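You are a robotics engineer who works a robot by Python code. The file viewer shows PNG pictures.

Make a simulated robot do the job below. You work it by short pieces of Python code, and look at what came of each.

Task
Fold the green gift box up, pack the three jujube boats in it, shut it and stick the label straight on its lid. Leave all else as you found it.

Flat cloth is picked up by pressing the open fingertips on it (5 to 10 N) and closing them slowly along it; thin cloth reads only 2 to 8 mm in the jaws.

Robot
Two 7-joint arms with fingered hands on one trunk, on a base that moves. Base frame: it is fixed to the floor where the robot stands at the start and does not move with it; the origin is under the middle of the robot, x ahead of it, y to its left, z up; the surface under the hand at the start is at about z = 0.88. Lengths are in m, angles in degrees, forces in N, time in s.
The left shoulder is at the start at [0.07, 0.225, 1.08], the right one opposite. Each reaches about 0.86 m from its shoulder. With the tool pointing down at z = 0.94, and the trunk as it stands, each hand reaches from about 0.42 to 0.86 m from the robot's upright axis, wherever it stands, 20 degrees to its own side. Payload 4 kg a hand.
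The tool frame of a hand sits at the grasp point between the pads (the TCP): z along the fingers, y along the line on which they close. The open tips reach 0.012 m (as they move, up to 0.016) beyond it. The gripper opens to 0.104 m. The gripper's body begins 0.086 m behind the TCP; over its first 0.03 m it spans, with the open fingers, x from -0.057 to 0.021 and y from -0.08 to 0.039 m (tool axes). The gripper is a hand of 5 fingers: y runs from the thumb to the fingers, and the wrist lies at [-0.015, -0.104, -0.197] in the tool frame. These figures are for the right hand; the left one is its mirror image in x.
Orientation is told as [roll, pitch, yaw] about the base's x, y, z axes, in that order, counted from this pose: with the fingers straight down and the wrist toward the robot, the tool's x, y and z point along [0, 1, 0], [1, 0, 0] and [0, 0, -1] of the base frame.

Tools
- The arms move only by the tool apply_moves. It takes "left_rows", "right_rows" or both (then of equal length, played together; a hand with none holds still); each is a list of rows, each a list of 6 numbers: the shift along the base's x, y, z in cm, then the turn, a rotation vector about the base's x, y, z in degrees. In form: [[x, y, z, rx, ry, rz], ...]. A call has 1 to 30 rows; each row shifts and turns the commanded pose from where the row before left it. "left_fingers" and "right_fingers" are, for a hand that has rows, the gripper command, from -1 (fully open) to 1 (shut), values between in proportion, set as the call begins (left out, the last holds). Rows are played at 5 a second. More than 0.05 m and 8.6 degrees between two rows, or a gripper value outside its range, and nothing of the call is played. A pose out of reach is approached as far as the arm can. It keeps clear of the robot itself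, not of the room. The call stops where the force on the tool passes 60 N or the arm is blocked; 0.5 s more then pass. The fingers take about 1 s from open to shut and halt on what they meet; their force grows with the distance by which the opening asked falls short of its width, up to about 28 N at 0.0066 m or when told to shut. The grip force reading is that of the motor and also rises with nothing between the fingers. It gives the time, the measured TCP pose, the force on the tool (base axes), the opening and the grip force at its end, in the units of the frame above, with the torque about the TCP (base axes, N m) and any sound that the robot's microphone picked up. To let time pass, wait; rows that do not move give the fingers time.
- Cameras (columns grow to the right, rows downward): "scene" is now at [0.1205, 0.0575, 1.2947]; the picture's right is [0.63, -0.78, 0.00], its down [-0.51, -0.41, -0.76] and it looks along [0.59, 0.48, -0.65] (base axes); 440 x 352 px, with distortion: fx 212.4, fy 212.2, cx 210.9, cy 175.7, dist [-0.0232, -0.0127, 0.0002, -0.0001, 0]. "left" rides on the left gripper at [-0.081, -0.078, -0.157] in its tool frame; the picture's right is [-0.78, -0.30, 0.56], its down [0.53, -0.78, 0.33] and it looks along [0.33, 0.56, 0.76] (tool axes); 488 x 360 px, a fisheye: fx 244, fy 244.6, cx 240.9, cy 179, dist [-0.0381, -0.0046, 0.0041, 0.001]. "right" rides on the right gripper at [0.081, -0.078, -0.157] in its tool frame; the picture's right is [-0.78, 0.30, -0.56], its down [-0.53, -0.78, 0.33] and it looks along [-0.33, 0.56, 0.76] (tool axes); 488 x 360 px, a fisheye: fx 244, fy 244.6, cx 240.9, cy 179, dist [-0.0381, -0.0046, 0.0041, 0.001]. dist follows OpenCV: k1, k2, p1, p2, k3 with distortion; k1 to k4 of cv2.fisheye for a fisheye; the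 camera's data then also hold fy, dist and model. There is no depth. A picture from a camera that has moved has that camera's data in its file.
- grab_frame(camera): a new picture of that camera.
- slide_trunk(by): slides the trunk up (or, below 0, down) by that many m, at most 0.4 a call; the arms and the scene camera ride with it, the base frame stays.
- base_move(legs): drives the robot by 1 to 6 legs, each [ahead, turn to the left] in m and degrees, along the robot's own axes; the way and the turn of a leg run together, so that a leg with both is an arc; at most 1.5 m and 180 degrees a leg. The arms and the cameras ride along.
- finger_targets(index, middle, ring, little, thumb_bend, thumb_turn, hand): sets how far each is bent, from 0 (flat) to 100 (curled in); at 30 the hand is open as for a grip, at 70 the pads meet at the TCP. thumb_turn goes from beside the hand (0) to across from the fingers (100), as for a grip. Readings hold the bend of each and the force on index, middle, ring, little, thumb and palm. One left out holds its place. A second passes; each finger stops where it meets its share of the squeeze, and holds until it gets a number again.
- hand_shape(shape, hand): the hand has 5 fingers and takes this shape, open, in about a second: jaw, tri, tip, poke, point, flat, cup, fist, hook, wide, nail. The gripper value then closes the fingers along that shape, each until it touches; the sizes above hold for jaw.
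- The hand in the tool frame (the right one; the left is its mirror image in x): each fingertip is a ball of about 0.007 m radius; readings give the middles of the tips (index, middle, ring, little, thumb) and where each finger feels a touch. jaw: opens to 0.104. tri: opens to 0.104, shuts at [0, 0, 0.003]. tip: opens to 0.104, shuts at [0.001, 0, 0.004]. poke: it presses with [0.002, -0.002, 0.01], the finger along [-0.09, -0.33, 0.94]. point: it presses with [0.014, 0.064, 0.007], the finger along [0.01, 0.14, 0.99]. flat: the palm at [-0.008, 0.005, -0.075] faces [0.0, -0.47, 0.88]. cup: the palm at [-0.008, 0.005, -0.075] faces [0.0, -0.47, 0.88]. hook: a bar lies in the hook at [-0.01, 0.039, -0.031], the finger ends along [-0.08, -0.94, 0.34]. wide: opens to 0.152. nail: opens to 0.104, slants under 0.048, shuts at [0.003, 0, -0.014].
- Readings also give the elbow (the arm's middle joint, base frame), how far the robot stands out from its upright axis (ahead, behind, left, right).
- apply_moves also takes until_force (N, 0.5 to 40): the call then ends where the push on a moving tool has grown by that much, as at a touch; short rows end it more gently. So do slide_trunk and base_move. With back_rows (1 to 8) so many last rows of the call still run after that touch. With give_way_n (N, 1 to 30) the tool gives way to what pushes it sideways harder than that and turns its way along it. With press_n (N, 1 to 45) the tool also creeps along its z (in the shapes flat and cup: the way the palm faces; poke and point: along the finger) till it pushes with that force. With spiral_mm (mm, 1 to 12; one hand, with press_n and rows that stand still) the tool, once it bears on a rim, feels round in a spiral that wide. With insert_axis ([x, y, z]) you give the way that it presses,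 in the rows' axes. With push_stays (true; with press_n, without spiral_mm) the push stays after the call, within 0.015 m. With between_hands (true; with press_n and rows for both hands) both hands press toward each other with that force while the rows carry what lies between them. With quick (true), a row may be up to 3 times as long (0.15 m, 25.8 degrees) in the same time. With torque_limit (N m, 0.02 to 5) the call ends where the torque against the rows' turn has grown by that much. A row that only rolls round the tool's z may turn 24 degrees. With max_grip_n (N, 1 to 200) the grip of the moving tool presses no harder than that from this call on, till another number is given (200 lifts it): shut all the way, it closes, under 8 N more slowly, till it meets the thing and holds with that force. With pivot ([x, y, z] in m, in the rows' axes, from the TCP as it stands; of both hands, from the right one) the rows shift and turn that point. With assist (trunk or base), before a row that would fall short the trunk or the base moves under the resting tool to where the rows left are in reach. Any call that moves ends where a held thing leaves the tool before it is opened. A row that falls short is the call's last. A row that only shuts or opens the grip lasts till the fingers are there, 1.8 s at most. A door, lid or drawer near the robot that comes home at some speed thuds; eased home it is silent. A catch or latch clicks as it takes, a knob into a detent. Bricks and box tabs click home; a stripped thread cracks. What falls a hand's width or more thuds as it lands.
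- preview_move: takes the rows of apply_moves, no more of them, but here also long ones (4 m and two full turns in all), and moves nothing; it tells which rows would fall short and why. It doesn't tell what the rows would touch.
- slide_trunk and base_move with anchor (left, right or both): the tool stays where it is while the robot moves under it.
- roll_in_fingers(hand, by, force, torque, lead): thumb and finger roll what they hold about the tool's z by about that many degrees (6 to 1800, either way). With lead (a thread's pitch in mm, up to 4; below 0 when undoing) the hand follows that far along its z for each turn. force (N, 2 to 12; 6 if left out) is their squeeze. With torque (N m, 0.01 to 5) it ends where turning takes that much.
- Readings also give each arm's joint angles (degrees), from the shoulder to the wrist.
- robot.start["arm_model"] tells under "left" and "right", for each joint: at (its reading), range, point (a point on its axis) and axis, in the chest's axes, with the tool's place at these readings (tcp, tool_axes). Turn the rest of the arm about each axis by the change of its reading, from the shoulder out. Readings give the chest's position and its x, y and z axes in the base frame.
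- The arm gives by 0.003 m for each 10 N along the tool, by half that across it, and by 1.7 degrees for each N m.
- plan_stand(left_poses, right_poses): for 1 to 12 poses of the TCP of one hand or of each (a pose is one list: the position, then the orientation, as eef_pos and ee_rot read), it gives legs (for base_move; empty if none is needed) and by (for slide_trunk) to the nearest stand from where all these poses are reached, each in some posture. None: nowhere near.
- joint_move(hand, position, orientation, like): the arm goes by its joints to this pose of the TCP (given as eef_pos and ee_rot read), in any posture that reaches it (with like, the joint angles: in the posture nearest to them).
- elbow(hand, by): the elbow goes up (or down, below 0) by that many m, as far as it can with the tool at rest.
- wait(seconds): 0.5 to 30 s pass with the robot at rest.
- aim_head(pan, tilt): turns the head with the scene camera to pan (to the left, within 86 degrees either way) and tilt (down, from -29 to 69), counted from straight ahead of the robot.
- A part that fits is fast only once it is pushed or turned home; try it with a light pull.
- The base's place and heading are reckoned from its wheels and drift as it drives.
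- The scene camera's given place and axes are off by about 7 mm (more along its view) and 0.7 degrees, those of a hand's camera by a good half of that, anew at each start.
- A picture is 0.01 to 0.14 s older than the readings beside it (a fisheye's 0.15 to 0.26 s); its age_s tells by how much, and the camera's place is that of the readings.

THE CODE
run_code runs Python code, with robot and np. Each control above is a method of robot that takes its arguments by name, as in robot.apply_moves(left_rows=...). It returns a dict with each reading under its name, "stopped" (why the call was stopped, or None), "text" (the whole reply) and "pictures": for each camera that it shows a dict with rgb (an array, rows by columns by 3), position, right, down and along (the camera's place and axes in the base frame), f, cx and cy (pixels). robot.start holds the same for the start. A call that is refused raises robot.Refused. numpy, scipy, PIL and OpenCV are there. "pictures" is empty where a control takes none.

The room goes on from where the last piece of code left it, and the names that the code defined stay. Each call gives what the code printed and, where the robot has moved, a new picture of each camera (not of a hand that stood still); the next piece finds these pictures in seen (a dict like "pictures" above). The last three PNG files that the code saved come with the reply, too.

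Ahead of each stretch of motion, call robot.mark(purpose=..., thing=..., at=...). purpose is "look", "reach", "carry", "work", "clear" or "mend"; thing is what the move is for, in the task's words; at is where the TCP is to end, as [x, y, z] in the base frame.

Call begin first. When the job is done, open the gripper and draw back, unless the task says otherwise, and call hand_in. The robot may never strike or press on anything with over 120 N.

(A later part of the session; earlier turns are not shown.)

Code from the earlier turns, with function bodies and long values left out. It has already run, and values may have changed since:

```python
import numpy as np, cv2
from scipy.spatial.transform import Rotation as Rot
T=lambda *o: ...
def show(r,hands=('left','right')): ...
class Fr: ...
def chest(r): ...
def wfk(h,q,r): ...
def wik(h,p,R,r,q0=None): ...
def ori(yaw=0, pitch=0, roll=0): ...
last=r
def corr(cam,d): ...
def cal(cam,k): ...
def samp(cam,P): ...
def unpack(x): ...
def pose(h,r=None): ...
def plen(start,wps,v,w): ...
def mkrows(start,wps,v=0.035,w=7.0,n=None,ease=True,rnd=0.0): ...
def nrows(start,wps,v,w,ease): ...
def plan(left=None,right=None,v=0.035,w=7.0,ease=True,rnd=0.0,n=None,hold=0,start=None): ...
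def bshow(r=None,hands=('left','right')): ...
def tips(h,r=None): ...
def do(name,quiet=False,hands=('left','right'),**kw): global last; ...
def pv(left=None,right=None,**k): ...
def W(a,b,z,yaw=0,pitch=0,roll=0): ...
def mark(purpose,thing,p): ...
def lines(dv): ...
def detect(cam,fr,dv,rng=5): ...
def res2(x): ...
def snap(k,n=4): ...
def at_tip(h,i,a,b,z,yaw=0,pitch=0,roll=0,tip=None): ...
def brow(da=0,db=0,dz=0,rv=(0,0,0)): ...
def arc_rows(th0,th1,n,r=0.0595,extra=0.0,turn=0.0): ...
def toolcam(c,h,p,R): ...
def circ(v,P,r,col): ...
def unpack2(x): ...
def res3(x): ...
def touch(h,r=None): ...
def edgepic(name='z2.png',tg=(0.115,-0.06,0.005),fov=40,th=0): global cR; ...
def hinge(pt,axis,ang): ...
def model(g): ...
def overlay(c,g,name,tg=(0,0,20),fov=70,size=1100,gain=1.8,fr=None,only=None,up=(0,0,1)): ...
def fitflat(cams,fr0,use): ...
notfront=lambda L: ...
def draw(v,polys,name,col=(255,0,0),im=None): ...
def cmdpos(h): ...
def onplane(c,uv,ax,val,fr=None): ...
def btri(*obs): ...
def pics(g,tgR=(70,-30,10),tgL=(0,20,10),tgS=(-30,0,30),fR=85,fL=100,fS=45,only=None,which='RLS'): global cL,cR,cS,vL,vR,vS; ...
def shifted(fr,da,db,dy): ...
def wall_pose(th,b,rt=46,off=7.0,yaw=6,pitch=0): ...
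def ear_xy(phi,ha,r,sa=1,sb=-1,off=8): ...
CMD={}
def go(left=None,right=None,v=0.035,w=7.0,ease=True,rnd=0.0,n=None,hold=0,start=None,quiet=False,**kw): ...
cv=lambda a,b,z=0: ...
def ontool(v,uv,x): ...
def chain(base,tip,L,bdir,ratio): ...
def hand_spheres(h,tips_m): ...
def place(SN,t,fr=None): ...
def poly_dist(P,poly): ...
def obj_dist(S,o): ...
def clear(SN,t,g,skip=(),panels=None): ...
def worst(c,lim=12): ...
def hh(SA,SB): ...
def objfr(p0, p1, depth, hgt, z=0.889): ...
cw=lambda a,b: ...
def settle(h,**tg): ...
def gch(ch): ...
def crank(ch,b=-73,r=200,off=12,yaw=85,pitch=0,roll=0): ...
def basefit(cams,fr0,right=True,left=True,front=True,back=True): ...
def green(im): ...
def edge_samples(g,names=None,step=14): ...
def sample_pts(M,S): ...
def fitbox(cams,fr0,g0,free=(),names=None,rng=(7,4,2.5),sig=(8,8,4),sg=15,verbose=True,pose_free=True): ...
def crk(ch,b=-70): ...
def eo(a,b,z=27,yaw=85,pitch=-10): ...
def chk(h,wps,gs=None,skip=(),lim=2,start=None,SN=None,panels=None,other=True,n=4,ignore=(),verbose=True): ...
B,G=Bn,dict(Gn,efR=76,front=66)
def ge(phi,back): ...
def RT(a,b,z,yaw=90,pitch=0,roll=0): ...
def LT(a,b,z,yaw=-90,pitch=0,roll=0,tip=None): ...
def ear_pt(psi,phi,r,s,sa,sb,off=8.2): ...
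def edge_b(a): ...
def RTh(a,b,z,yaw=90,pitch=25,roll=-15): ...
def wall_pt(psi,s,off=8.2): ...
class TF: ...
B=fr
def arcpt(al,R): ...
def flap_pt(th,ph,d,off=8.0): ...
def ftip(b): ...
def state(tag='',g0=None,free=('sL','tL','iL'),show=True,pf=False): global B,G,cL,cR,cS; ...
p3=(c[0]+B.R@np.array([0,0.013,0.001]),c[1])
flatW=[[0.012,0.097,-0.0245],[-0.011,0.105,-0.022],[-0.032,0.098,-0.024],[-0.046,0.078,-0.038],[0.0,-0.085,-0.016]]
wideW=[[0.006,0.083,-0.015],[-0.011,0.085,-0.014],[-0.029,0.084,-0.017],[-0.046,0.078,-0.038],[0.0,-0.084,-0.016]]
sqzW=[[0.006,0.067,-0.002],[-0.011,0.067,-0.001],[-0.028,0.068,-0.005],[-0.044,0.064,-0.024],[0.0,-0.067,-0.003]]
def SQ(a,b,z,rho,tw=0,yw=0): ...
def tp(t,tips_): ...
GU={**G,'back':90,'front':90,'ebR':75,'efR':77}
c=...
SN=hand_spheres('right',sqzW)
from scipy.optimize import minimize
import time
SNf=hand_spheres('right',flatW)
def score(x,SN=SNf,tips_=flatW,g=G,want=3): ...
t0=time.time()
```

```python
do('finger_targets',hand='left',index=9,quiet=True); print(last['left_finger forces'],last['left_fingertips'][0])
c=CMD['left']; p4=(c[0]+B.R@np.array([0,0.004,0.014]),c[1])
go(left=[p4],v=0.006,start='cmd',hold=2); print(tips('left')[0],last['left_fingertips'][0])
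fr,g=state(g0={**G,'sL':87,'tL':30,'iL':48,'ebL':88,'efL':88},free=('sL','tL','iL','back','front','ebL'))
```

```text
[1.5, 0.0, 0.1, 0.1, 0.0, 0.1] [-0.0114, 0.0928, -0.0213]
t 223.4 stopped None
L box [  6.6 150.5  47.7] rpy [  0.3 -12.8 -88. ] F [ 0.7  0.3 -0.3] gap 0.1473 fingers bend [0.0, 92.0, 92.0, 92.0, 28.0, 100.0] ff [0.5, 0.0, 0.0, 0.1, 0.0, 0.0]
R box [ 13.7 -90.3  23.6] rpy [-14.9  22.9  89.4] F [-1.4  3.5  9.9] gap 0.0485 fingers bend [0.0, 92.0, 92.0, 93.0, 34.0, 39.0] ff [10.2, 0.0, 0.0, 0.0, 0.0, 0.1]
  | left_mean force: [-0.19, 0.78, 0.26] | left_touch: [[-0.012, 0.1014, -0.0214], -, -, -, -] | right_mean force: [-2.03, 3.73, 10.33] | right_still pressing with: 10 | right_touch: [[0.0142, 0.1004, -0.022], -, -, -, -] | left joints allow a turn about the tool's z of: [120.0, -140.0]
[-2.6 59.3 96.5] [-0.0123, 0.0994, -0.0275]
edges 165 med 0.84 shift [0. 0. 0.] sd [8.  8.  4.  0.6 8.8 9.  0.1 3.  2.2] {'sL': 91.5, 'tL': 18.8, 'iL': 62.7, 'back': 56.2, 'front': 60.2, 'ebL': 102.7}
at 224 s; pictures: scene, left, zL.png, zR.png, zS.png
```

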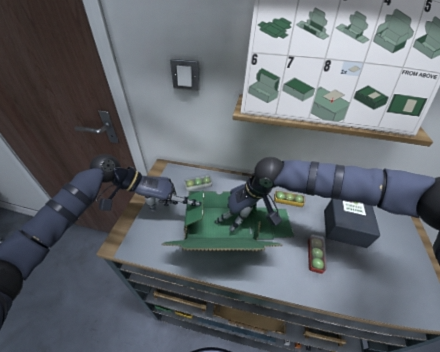

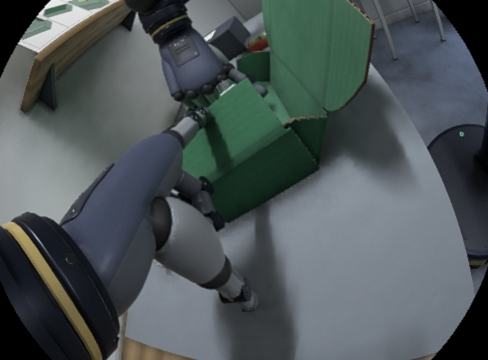

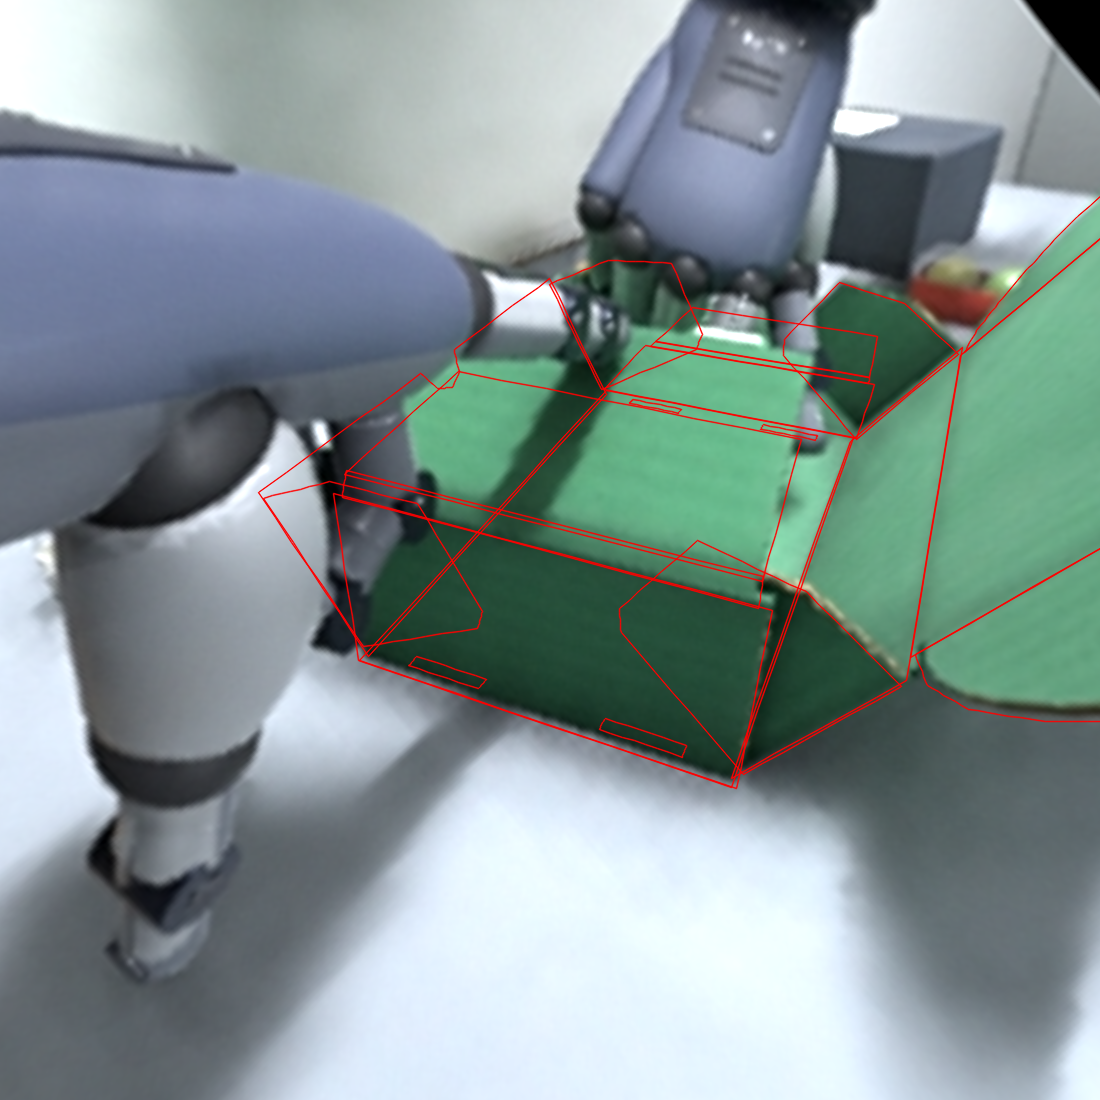

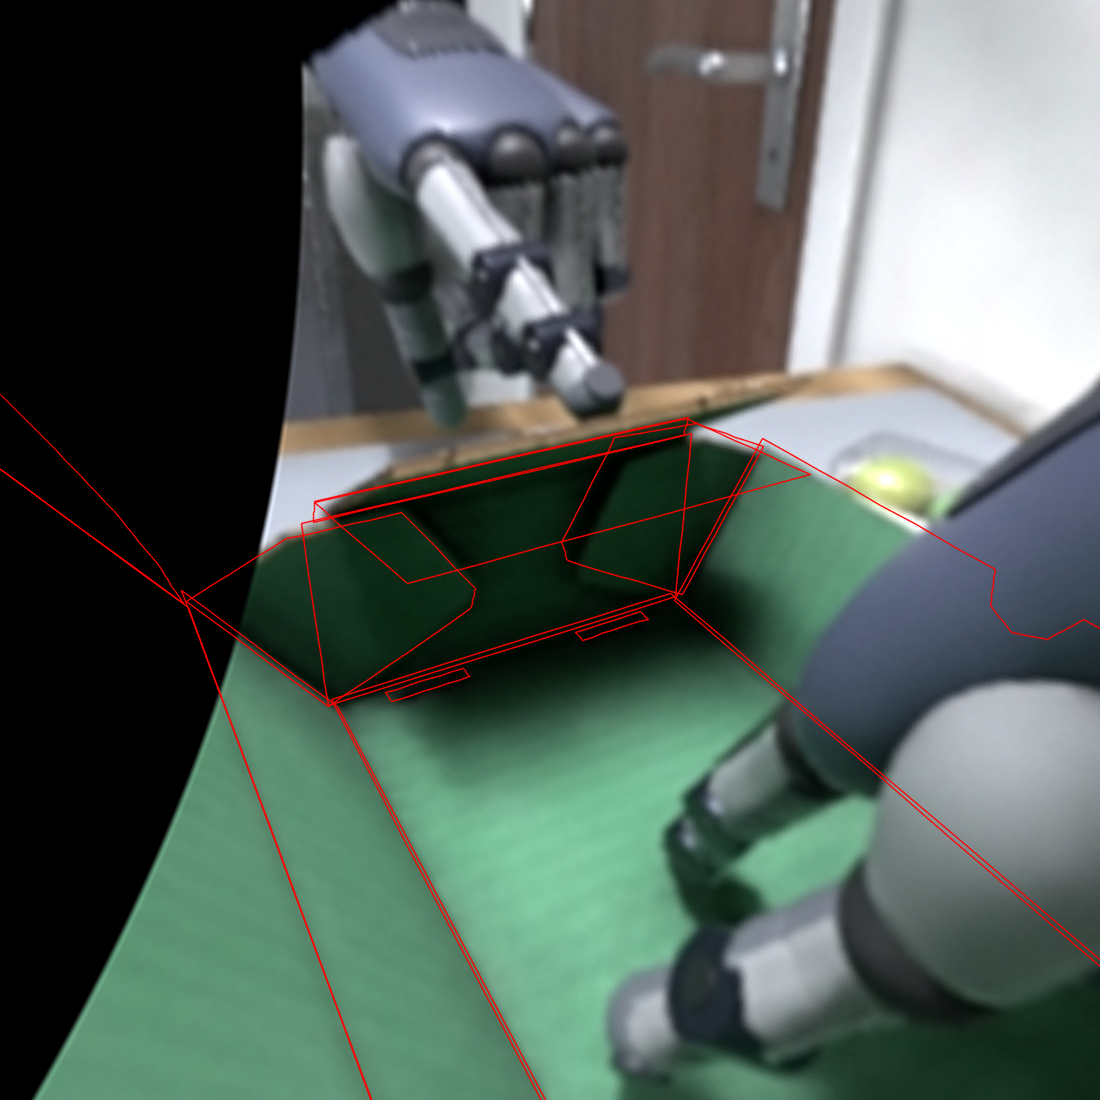

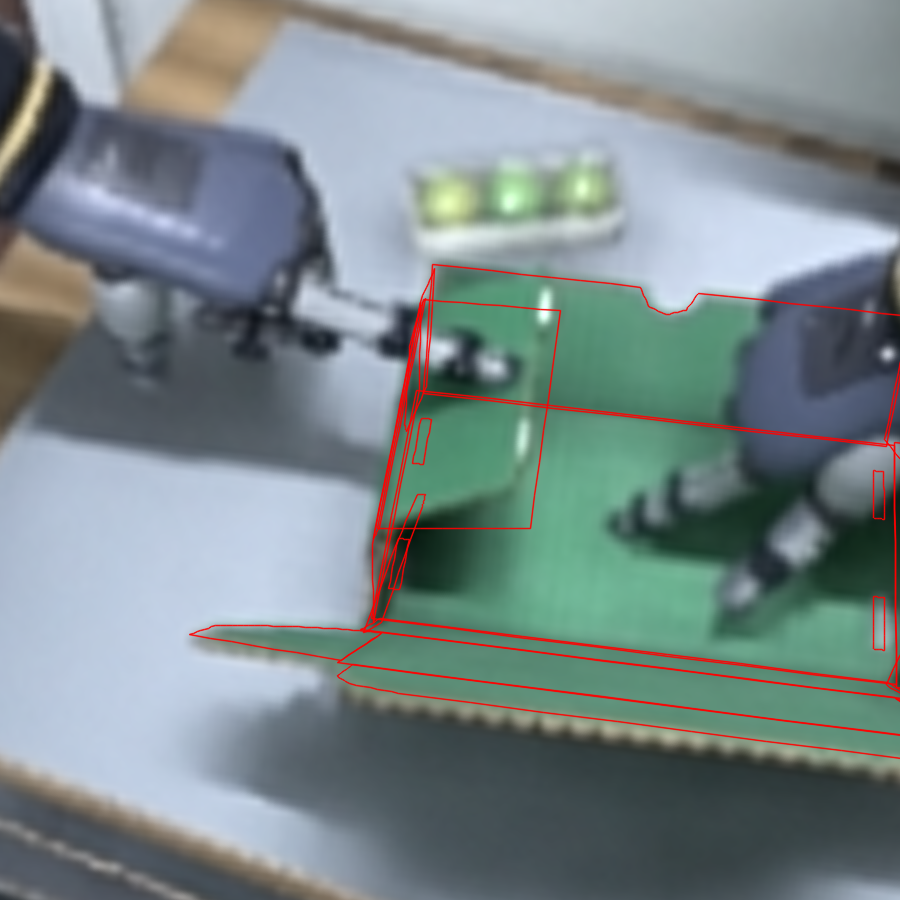

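```python
p5=(p3[0]+B.R@np.array([0,0.004,0.004]),p3[1])
go(left=[p5],v=0.005,start='cmd',quiet=True); print(tips('left')[0],last['left_fingertips'][0],last['left_bend'])
do('finger_targets',hand='left',index=18); print(tips('left')[0],last['left_fingertips'][0])
fr,g=state(g0={**G,'sL':85,'tL':35,'iL':70,'ebL':90,'efL':88},free=('sL','tL','iL','back','front','ebL'))
```

```text
[-0.8 58.9 92. ] [-0.0132, 0.1018, -0.0328] [0.0, 92.0, 92.0, 92.0, 28.0, 100.0]
t 226.2 stopped None
L box [  8.6 150.2  39.4] rpy [  0.4 -13.2 -88.2] F [-0.9 -1.   3.3] gap 0.1408 fingers bend [1.0, 92.0, 92.0, 92.0, 28.0, 100.0] ff [3.0, 0.1, 0.0, 0.0, 0.0, 0.0]
R box [ 15.  -95.   22.3] rpy [-15.1  23.1  89.1] F [1.9 0.6 8.5] gap 0.0487 fingers bend [0.0, 92.0, 92.0, 93.0, 35.0, 37.0] ff [9.1, 0.0, 0.0, 0.0, 0.2, 0.0]
  | left_mean force: [-0.54, -0.42, 2.86] | left_touch: [[-0.0113, 0.0942, -0.016], -, -, -, -] | right_mean force: [-1.32, 2.03, 10.05] | right_still pressing with: 10 | right_touch: [[0.0144, 0.1022, -0.0249], -, -, -, -]
[-0.1 63.4 81.8] [-0.0113, 0.0939, -0.0216]
edges 180 med 0.93 shift [0. 0. 0.] sd [8.  8.  4.  0.6 4.1 4.3 0.1 2.4 1.7] {'sL': 86.9, 'tL': 35.7, 'iL': 62.2, 'back': 56.8, 'front': 56.8, 'ebL': 97.5}
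at 226 s; pictures: scene, left, zL.png, zR.png, zS.png
```

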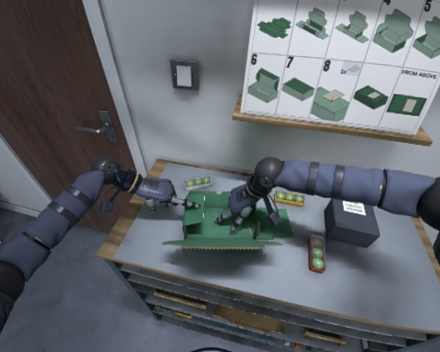

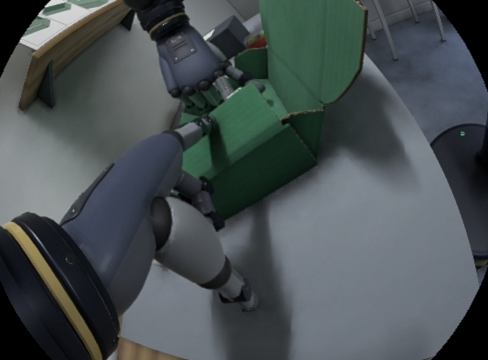

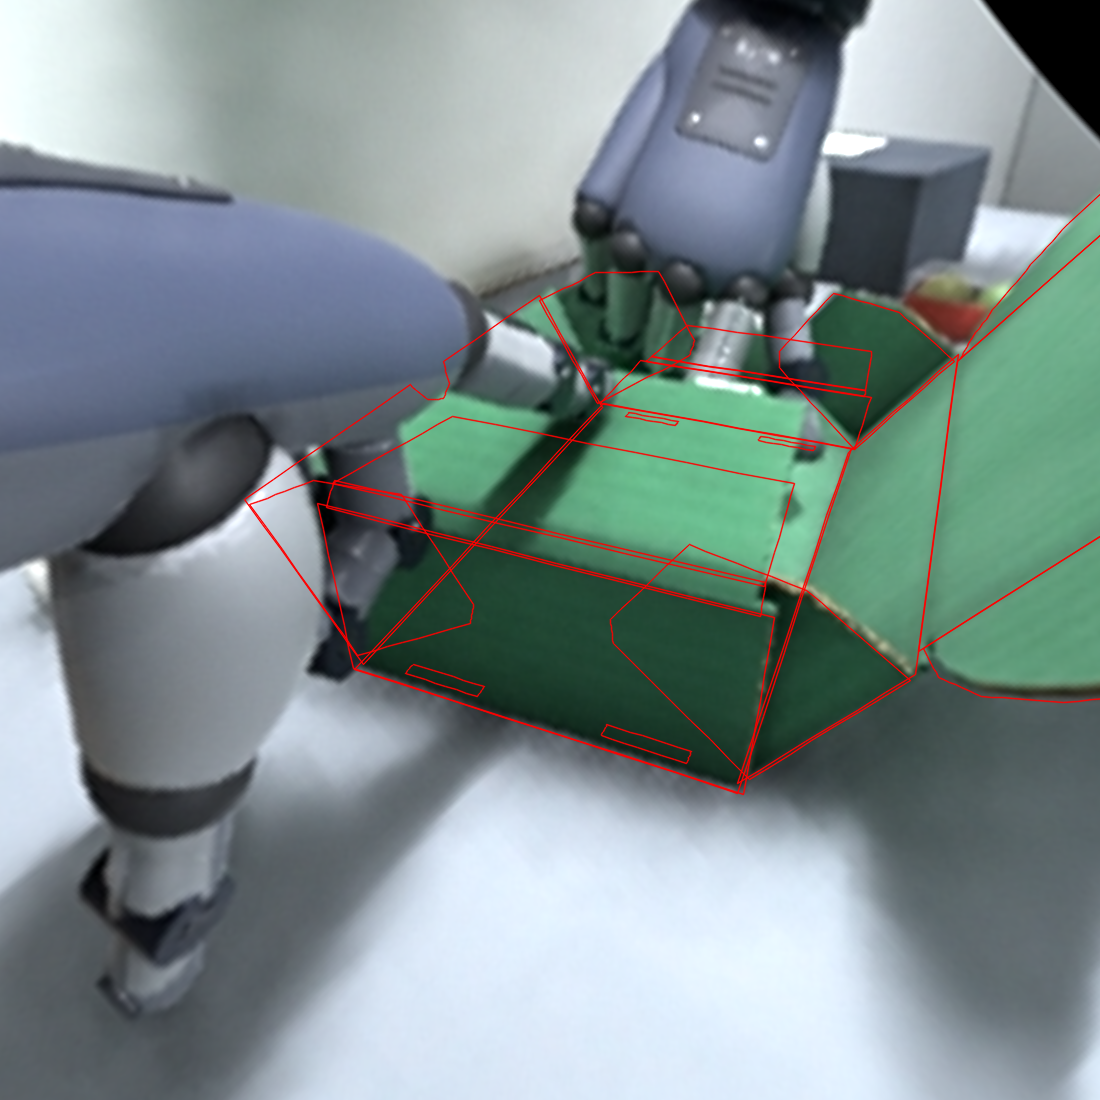

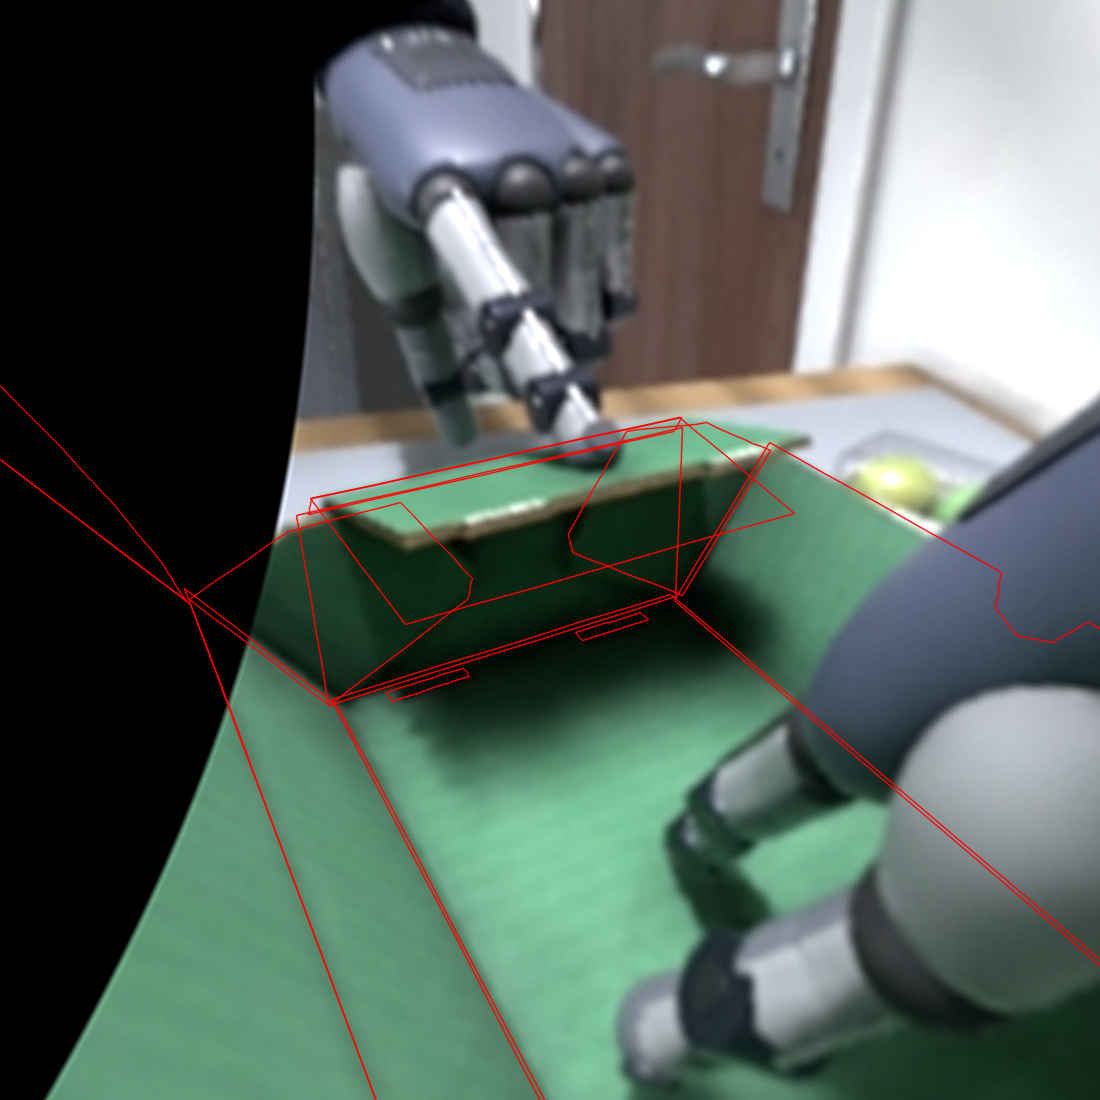

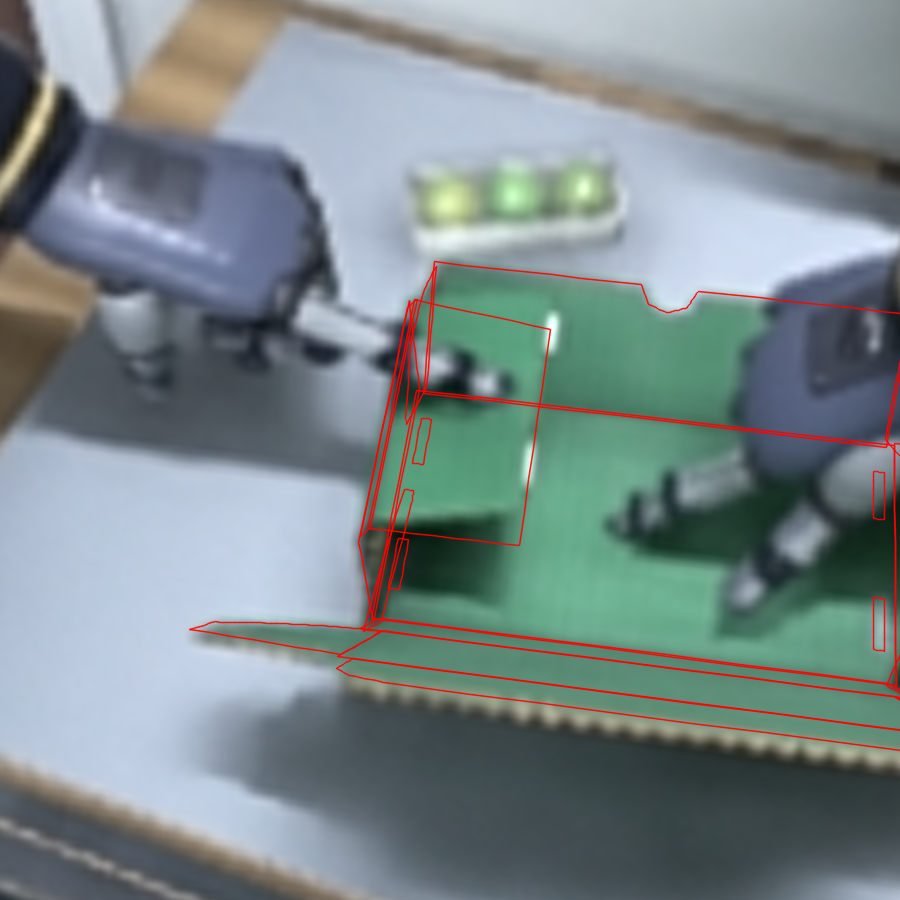

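```python
do('wait',seconds=1.5); print(tips('left')[0],last['left_fingertips'][0])
fr,g=state(g0={**G,'sL':86,'tL':35,'iL':60,'ebL':95,'efL':92,'front':62},free=('sL','tL','iL','back','front','ebL'))
```

```text
t 227.8 stopped None
L box [  8.7 149.9  39.2] rpy [  0.2 -13.2 -88.2] F [-0.9 -0.3  2.9] gap 0.1407 fingers bend [1.0, 92.0, 92.0, 92.0, 28.0, 100.0] ff [2.5, 0.0, 0.0, 0.0, 0.0, 0.0]
R box [ 14.5 -96.6  21.6] rpy [-15.1  23.7  89. ] F [ 0.8 -1.1  8. ] gap 0.0501 fingers bend [0.0, 92.0, 92.0, 93.0, 34.0, 39.0] ff [8.3, 0.0, 0.0, 0.0, 0.0, 0.0]
  | left_mean force: [-0.67, -0.62, 3.08] | left_touch: [[-0.0114, 0.0941, -0.0158], -, -, -, -] | right_mean force: [-0.06, 0.21, 8.86] | right_still pressing with: 10 | right_touch: [[0.0153, 0.1045, -0.028], -, -, -, -]
[ 0.1 63.1 81.6] [-0.0113, 0.0939, -0.0216]
edges 187 med 0.83 shift [0. 0. 0.] sd [8.  8.  4.  0.6 3.8 3.7 0.1 1.4 1.6] {'sL': 87.1, 'tL': 32.4, 'iL': 45.8, 'back': 56.9, 'front': 61.7, 'ebL': 96.6}
at 228 s; pictures: scene, zL.png, zR.png, zS.png
```

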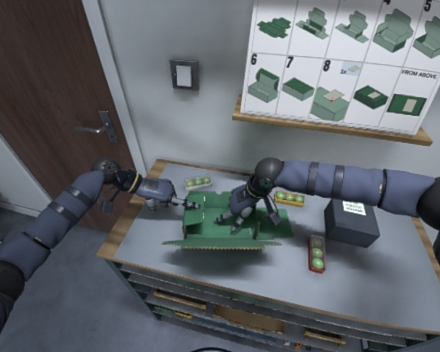

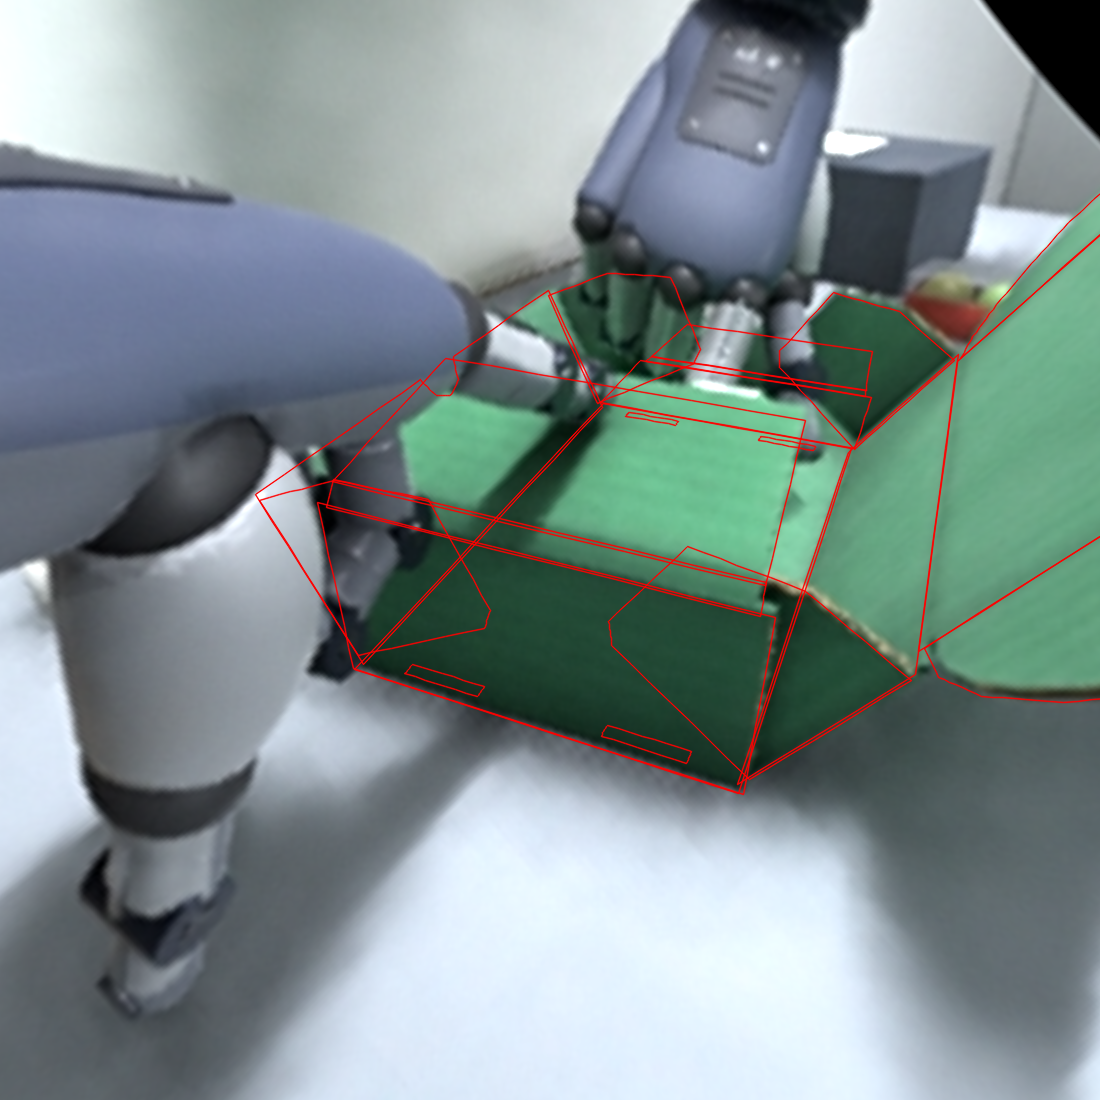

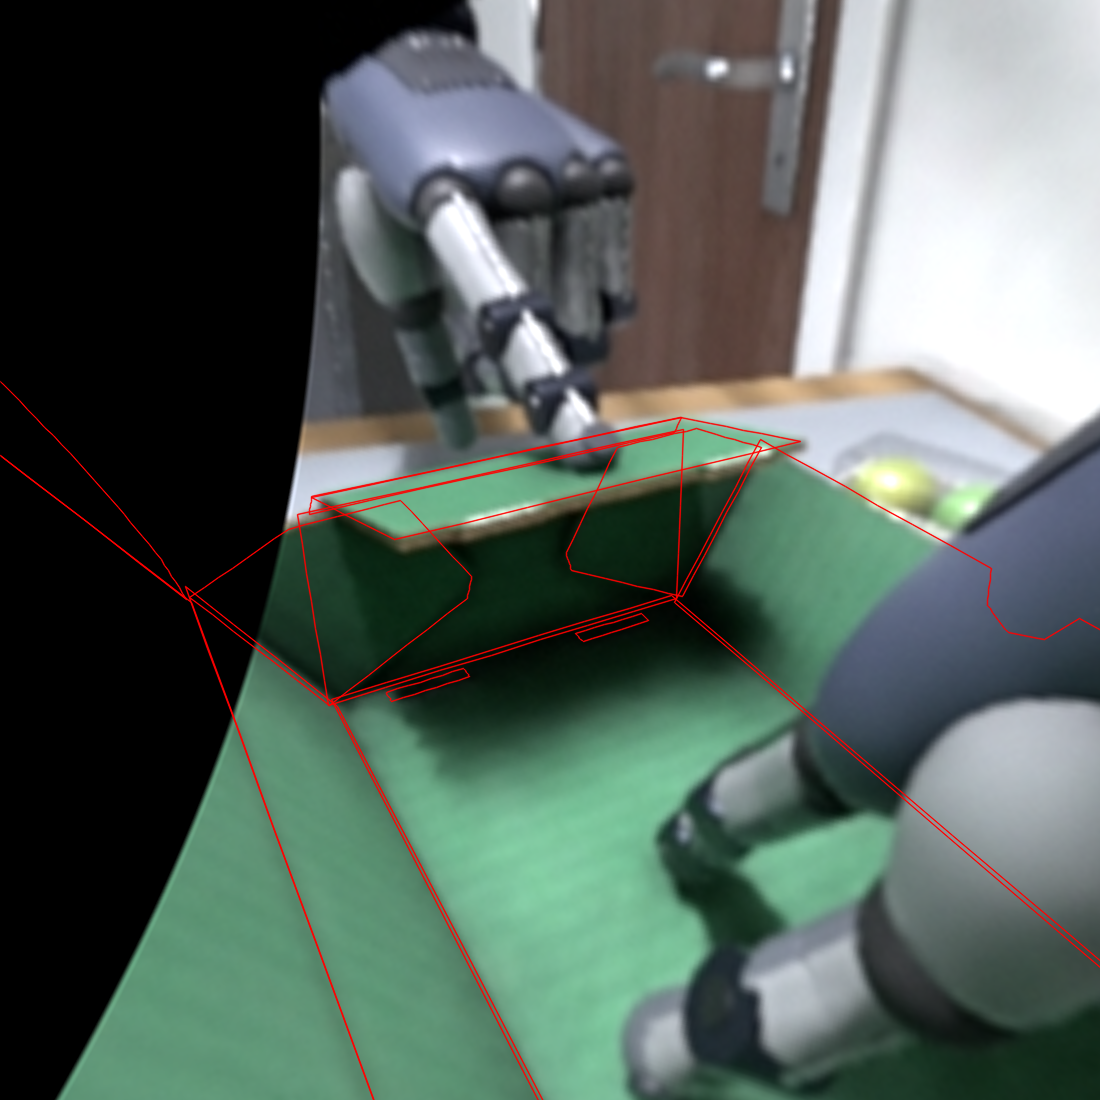

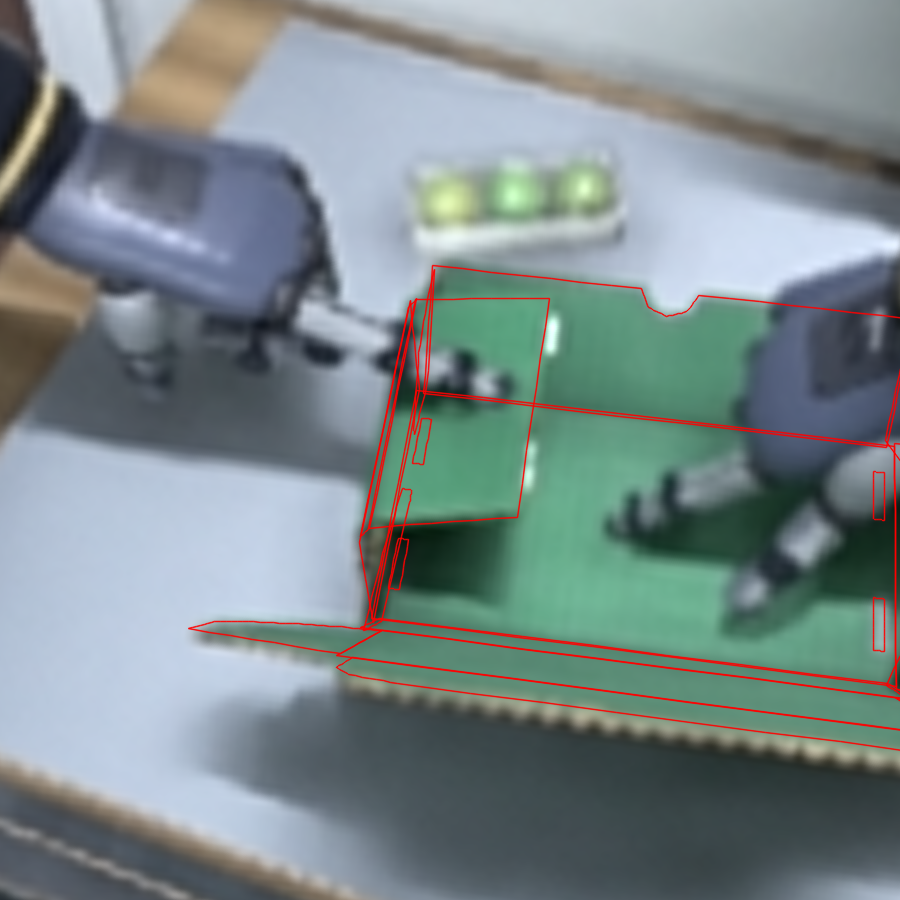

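```python
do('finger_targets',hand='left',index=32); print(tips('left')[0],last['left_fingertips'][0]); print(last['text'][:600])
fr,g=state(g0={**G,'sL':84,'tL':38,'iL':62,'ebL':92,'efL':90,'front':62},free=('sL','tL','iL','back','front','ebL'))
```

```text
t 229.1 stopped None
L box [  9.1 149.2  40.7] rpy [  0.4 -13.3 -88.1] F [-1.8 -1.8  4.8] gap 0.1309 fingers bend [9.0, 92.0, 92.0, 92.0, 28.0, 100.0] ff [4.3, 0.1, 0.1, 0.0, 0.1, 0.0]
R box [ 14.3 -93.5  21.9] rpy [-15.1  23.2  89.4] F [ 0.8 -1.7  8.7] gap 0.049 fingers bend [0.0, 92.0, 92.0, 93.0, 34.0, 39.0] ff [9.3, 0.0, 0.0, 0.0, 0.0, 0.0]
  | left_mean force: [-0.09, -1.67, 3.66] | left_touch: [[-0.0098, 0.0841, -0.008], -, -, -, -] | right_mean force: [-0.42, 0.15, 11.02] | right_still pressing with: 10 | right_touch: [[0.0126, 0.1016, -0.0241], -, -, -, -]
[ 2.6 68.8 72.5] [-0.0091, 0.0853, -0.0126]
t: 229.1
left_eef_pos: [0.5139, 0.5186, 0.9324]
left_ee_rot: [0.4, -13.3, -70.4]
left_ft_force: [-1.2, -2.3, 4.8]
left_mean force: [-0.09, -1.67, 3.66]
left_torque: [-0.34, -0.09, -0.06]
left_finger_gap: 0.1309
left_gripper_force: 1.6
left_shape: fingers
left_bend: [9.0, 92.0, 92.0, 92.0, 28.0, 100.0]
left_finger forces: [4.3, 0.1, 0.1, 0.0, 0.1, 0.0]
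left_fingertips: [[-0.0091, 0.0853, -0.0126], [0.0088, -0.0129, -0.0427], [0.0247, -0.0153, -0.0478], [0.0341, -0.0154, -0.053], [0.0184, -0.0575, -0.0009]]
left_touch: [[-0.0098, 0.0841, -0.008], -, -, -, -]
left_joint angles: [39.2, 34.5, -39.3
edges 170 med 0.83 shift [0. 0. 0.] sd [8.  8.  4.  0.6 3.3 3.2 0.1 1.6 2.3] {'sL': 84.9, 'tL': 48.0, 'iL': 44.1, 'back': 57.3, 'front': 53.4, 'ebL': 94.7}
at 229 s; pictures: scene, left, zL.png, zR.png, zS.png
```

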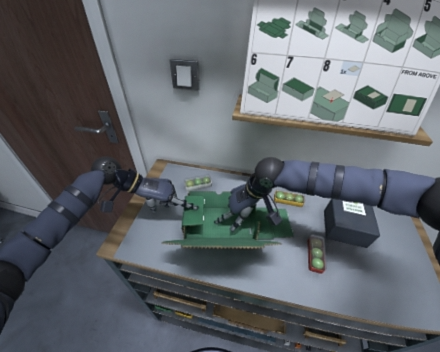

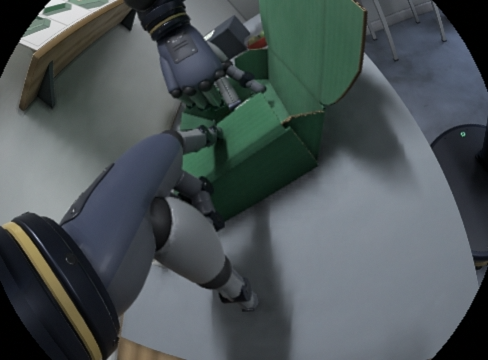

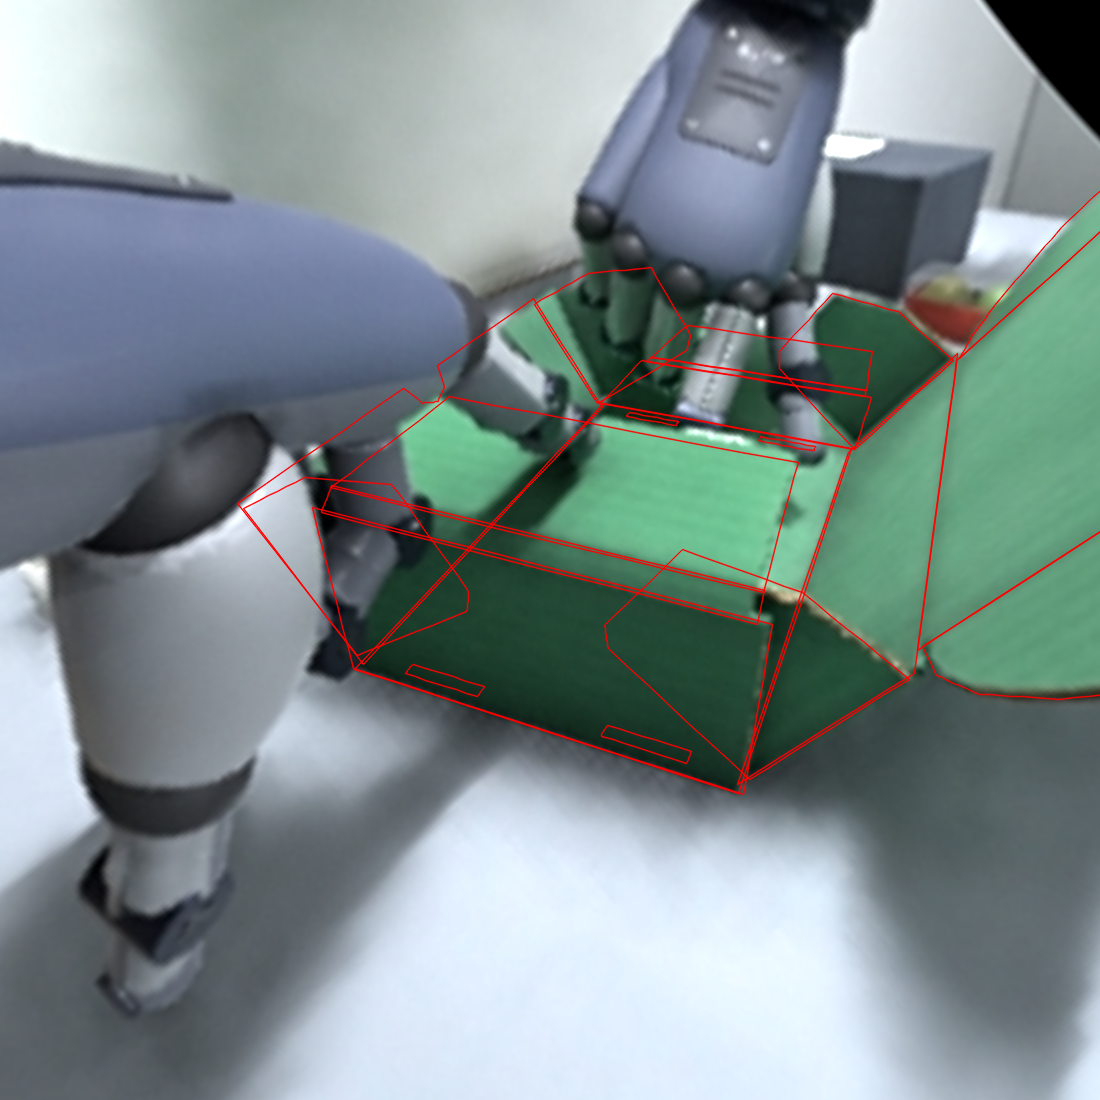

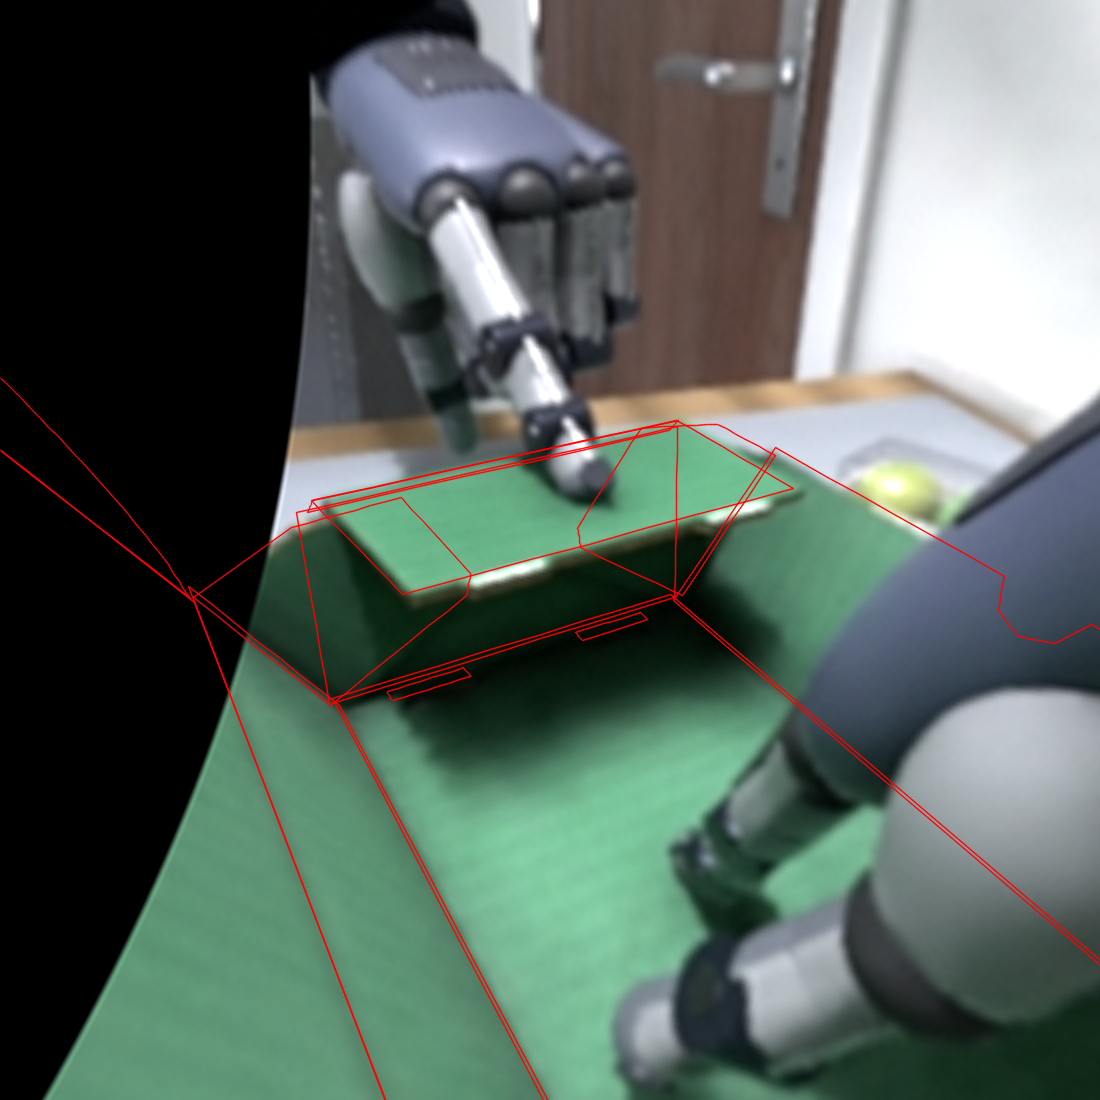

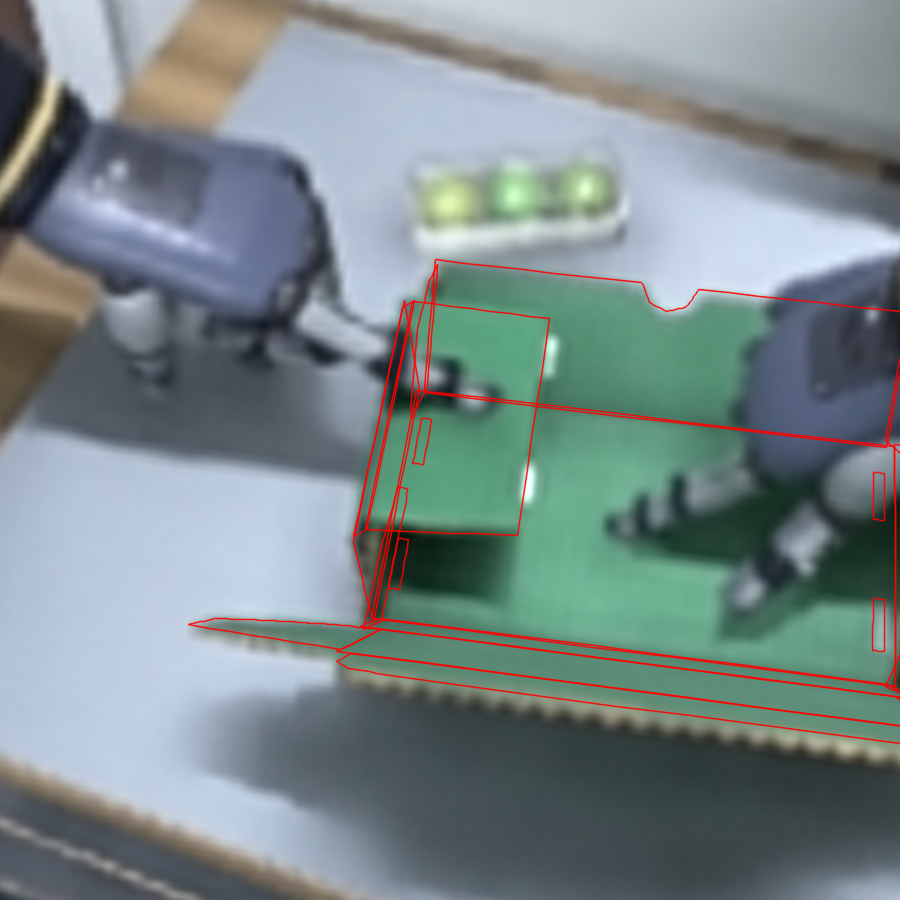

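```python
G.update(back=57,front=55,sL=85,tL=46,iL=46,ebL=92,efL=90)
GR={**G,'sL':60,'tL':25,'iL':25,'ebL':75,'efL':76}     # flap let go
tipL=[[-0.003,0.058,0.002],[0.009,-0.006,-0.045],[0.025,-0.008,-0.049],[0.037,-0.010,-0.056],[0.0,-0.059,0.002]]
SNt=hand_spheres('left',tipL)
GUp={**GR,'back':92,'front':92}
res=[]
for a in (-25,-15,-5):
  for b in (-10,10):
    for yaw in (-100,-90,-80):
      for roll in (12,20,28):
        t=W(a,b,7,yaw,0,roll); w={}
        for g in (GR,GUp):
            for k,v in clear(SNt,t,g,[('base',['index3','thumb3'])]).items():
                if k!='table' and (k not in w or v[0]<w[k][0]): w[k]=v
        res.append((min(v[0] for v in w.values()),a,b,yaw,roll,worst(w,13)))
res.sort(key=lambda x:-x[0])
for r_ in res[:6]: print(r_)
SNw=hand_spheres('right',wideW)
def sc2(x,g,want=2.5,fingers_touch=False,need_thumb=True):
    t=SQ(*x); c=clear(SNw,t,g); T=np.array([B.l(t[0]+t[1]@np.array(q)) for q in wideW])*1000
    pen=sum(max(0,(0 if (fingers_touch and k in('front','efR')) else (want if k in('front','efR','back','ebR','wR','lid') else 5))-v[0]) for k,v in c.items())
    df=min(T[0][1]+100,T[1][1]+106); dth=T[4][1]+100
    out_f=min(T[i][0]-57.7-T[i][2]/np.tan(np.radians(g['front'])) for i in (0,1))
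    out_t=-(T[4][0]+57.7+T[4][2]/np.tan(np.radians(g['back'])))
    s=-(min(df,dth) if need_thumb else min(df,14))+6*pen+3*max(0,7-out_f)+2*max(0,T[0][2]-47)
    if need_thumb: s+=3*max(0,8-out_t)
    else: s+=0.05*abs(x[5])+0.1*abs(x[3]-55)+0.2*abs(x[4])
    return s,df,dth,pen
def opt(f,x0,n=450): return minimize(f,x0,method='Nelder-Mead',options=dict(maxfev=n,initial_simplex=np.array([x0]+[np.array(x0)+np.eye(6)[i]*[5,6,5,8,5,10][i] for i in range(6)]))).x
g2={**GR,'front':88}
for x0 in ([-14,-80,26,55,5,0],[-14,-80,24,50,5,10]):
    x=opt(lambda x:sc2(x,g2,fingers_touch=True)[0],x0); print('E2',np.round(x,1),np.round(sc2(x,g2,fingers_touch=True),1),tp(SQ(*x),wideW),worst(clear(SNw,SQ(*x),g2),8))
for x0 in ([25,-105,26,55,3,18],[25,-110,26,50,0,25]):
    x=opt(lambda x:sc2(x,GR,need_thumb=False)[0],x0); print('E1',np.round(x,1),np.round(sc2(x,GR,need_thumb=False),1),tp(SQ(*x),wideW),worst(clear(SNw,SQ(*x),GR),8))
```

```text
(-1.2, -5, 10, -100, 12, {'lid': (-1.2, 'wrist'), 'flap': (-1.2, 'wrist'), 'wL': (-0.9, 'cam'), 'base': (10.1, 'index2'), 'back': (10.3, 'index1')})
(-10.9, -5, -10, -100, 12, {'lid': (-10.9, 'cam'), 'flap': (-9.4, 'cam'), 'wL': (-5.6, 'cam'), 'base': (10.1, 'index2'), 'back': (10.3, 'index1')})
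(-11.2, -15, 10, -100, 12, {'lid': (-11.2, 'wrist'), 'flap': (-10.9, 'wrist'), 'wL': (-9.1, 'wrist'), 'back': (0.4, 'index1'), 'base': (10.1, 'index2')})
(-15.9, -25, -10, -80, 28, {'lid': (-15.9, 'palm'), 'flap': (-11.3, 'cam'), 'back': (-11.0, 'thumb2'), 'base': (7.5, 'index2'), 'wL': (12.7, 'wrist')})
(-15.9, -25, 10, -80, 28, {'lid': (-15.9, 'palm'), 'flap': (-11.3, 'cam'), 'back': (-11.0, 'thumb2'), 'wL': (1.9, 'cam'), 'base': (7.5, 'index2')})
(-16.1, -15, -10, -80, 28, {'lid': (-16.1, 'palm'), 'back': (-13.4, 'thumb1'), 'flap': (-7.5, 'cam'), 'base': (7.5, 'index2')})
E2 [-10.4 -81.   19.1  59.3   7.5   1.4] [-3.2  9.4  3.2  0. ] [[70, -89, 43], [75, -97, 28], [76, -108, 14], [71, -135, 9], [-94, -97, 16]] {'front': (-0.0, 'index2'), 'efR': (0.2, 'index2'), 'back': (2.5, 'thumb2'), 'ebR': (2.6, 'thumb2'), 'wR': (4.6, 'thumb2'), 'table': (5.0, 'little3'), 'red': (5.0, 'wrist'), 'sR': (5.5, 'little2')}
E2 [-10.8 -82.   19.5  58.9   8.4   0.2] [-4.1  6.6  4.1  0. ] [[69, -92, 44], [74, -99, 30], [75, -111, 16], [69, -138, 11], [-95, -96, 15]] {'efR': (-0.0, 'index2'), 'front': (0.1, 'index2'), 'back': (2.5, 'thumb2'), 'ebR': (2.9, 'thumb2'), 'wR': (4.1, 'thumb2'), 'red': (5.0, 'wrist'), 'sR': (6.9, 'little3'), 'table': (7.0, 'little3')}
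E1 [ 19.4 -91.2  33.5  55.   -0.   18.8] [-13.1  25.3 -30.7   0. ] [[101, -73, 47], [106, -81, 33], [109, -93, 19], [112, -121, 18], [-56, -131, 43]] {'front': (2.5, 'index3'), 'yellow': (7.9, 'palm')}
E1 [ 26.7 -90.8  32.3  55.    0.   11.3] [-13.4  14.4 -20.2   0. ] [[110, -83, 46], [114, -92, 31], [115, -104, 18], [114, -132, 16], [-53, -120, 41]] {'ebR': (3.8, 'thumb3'), 'yellow': (5.0, 'palm')}
at 229 s; pictures: none, as the robot has not moved
```

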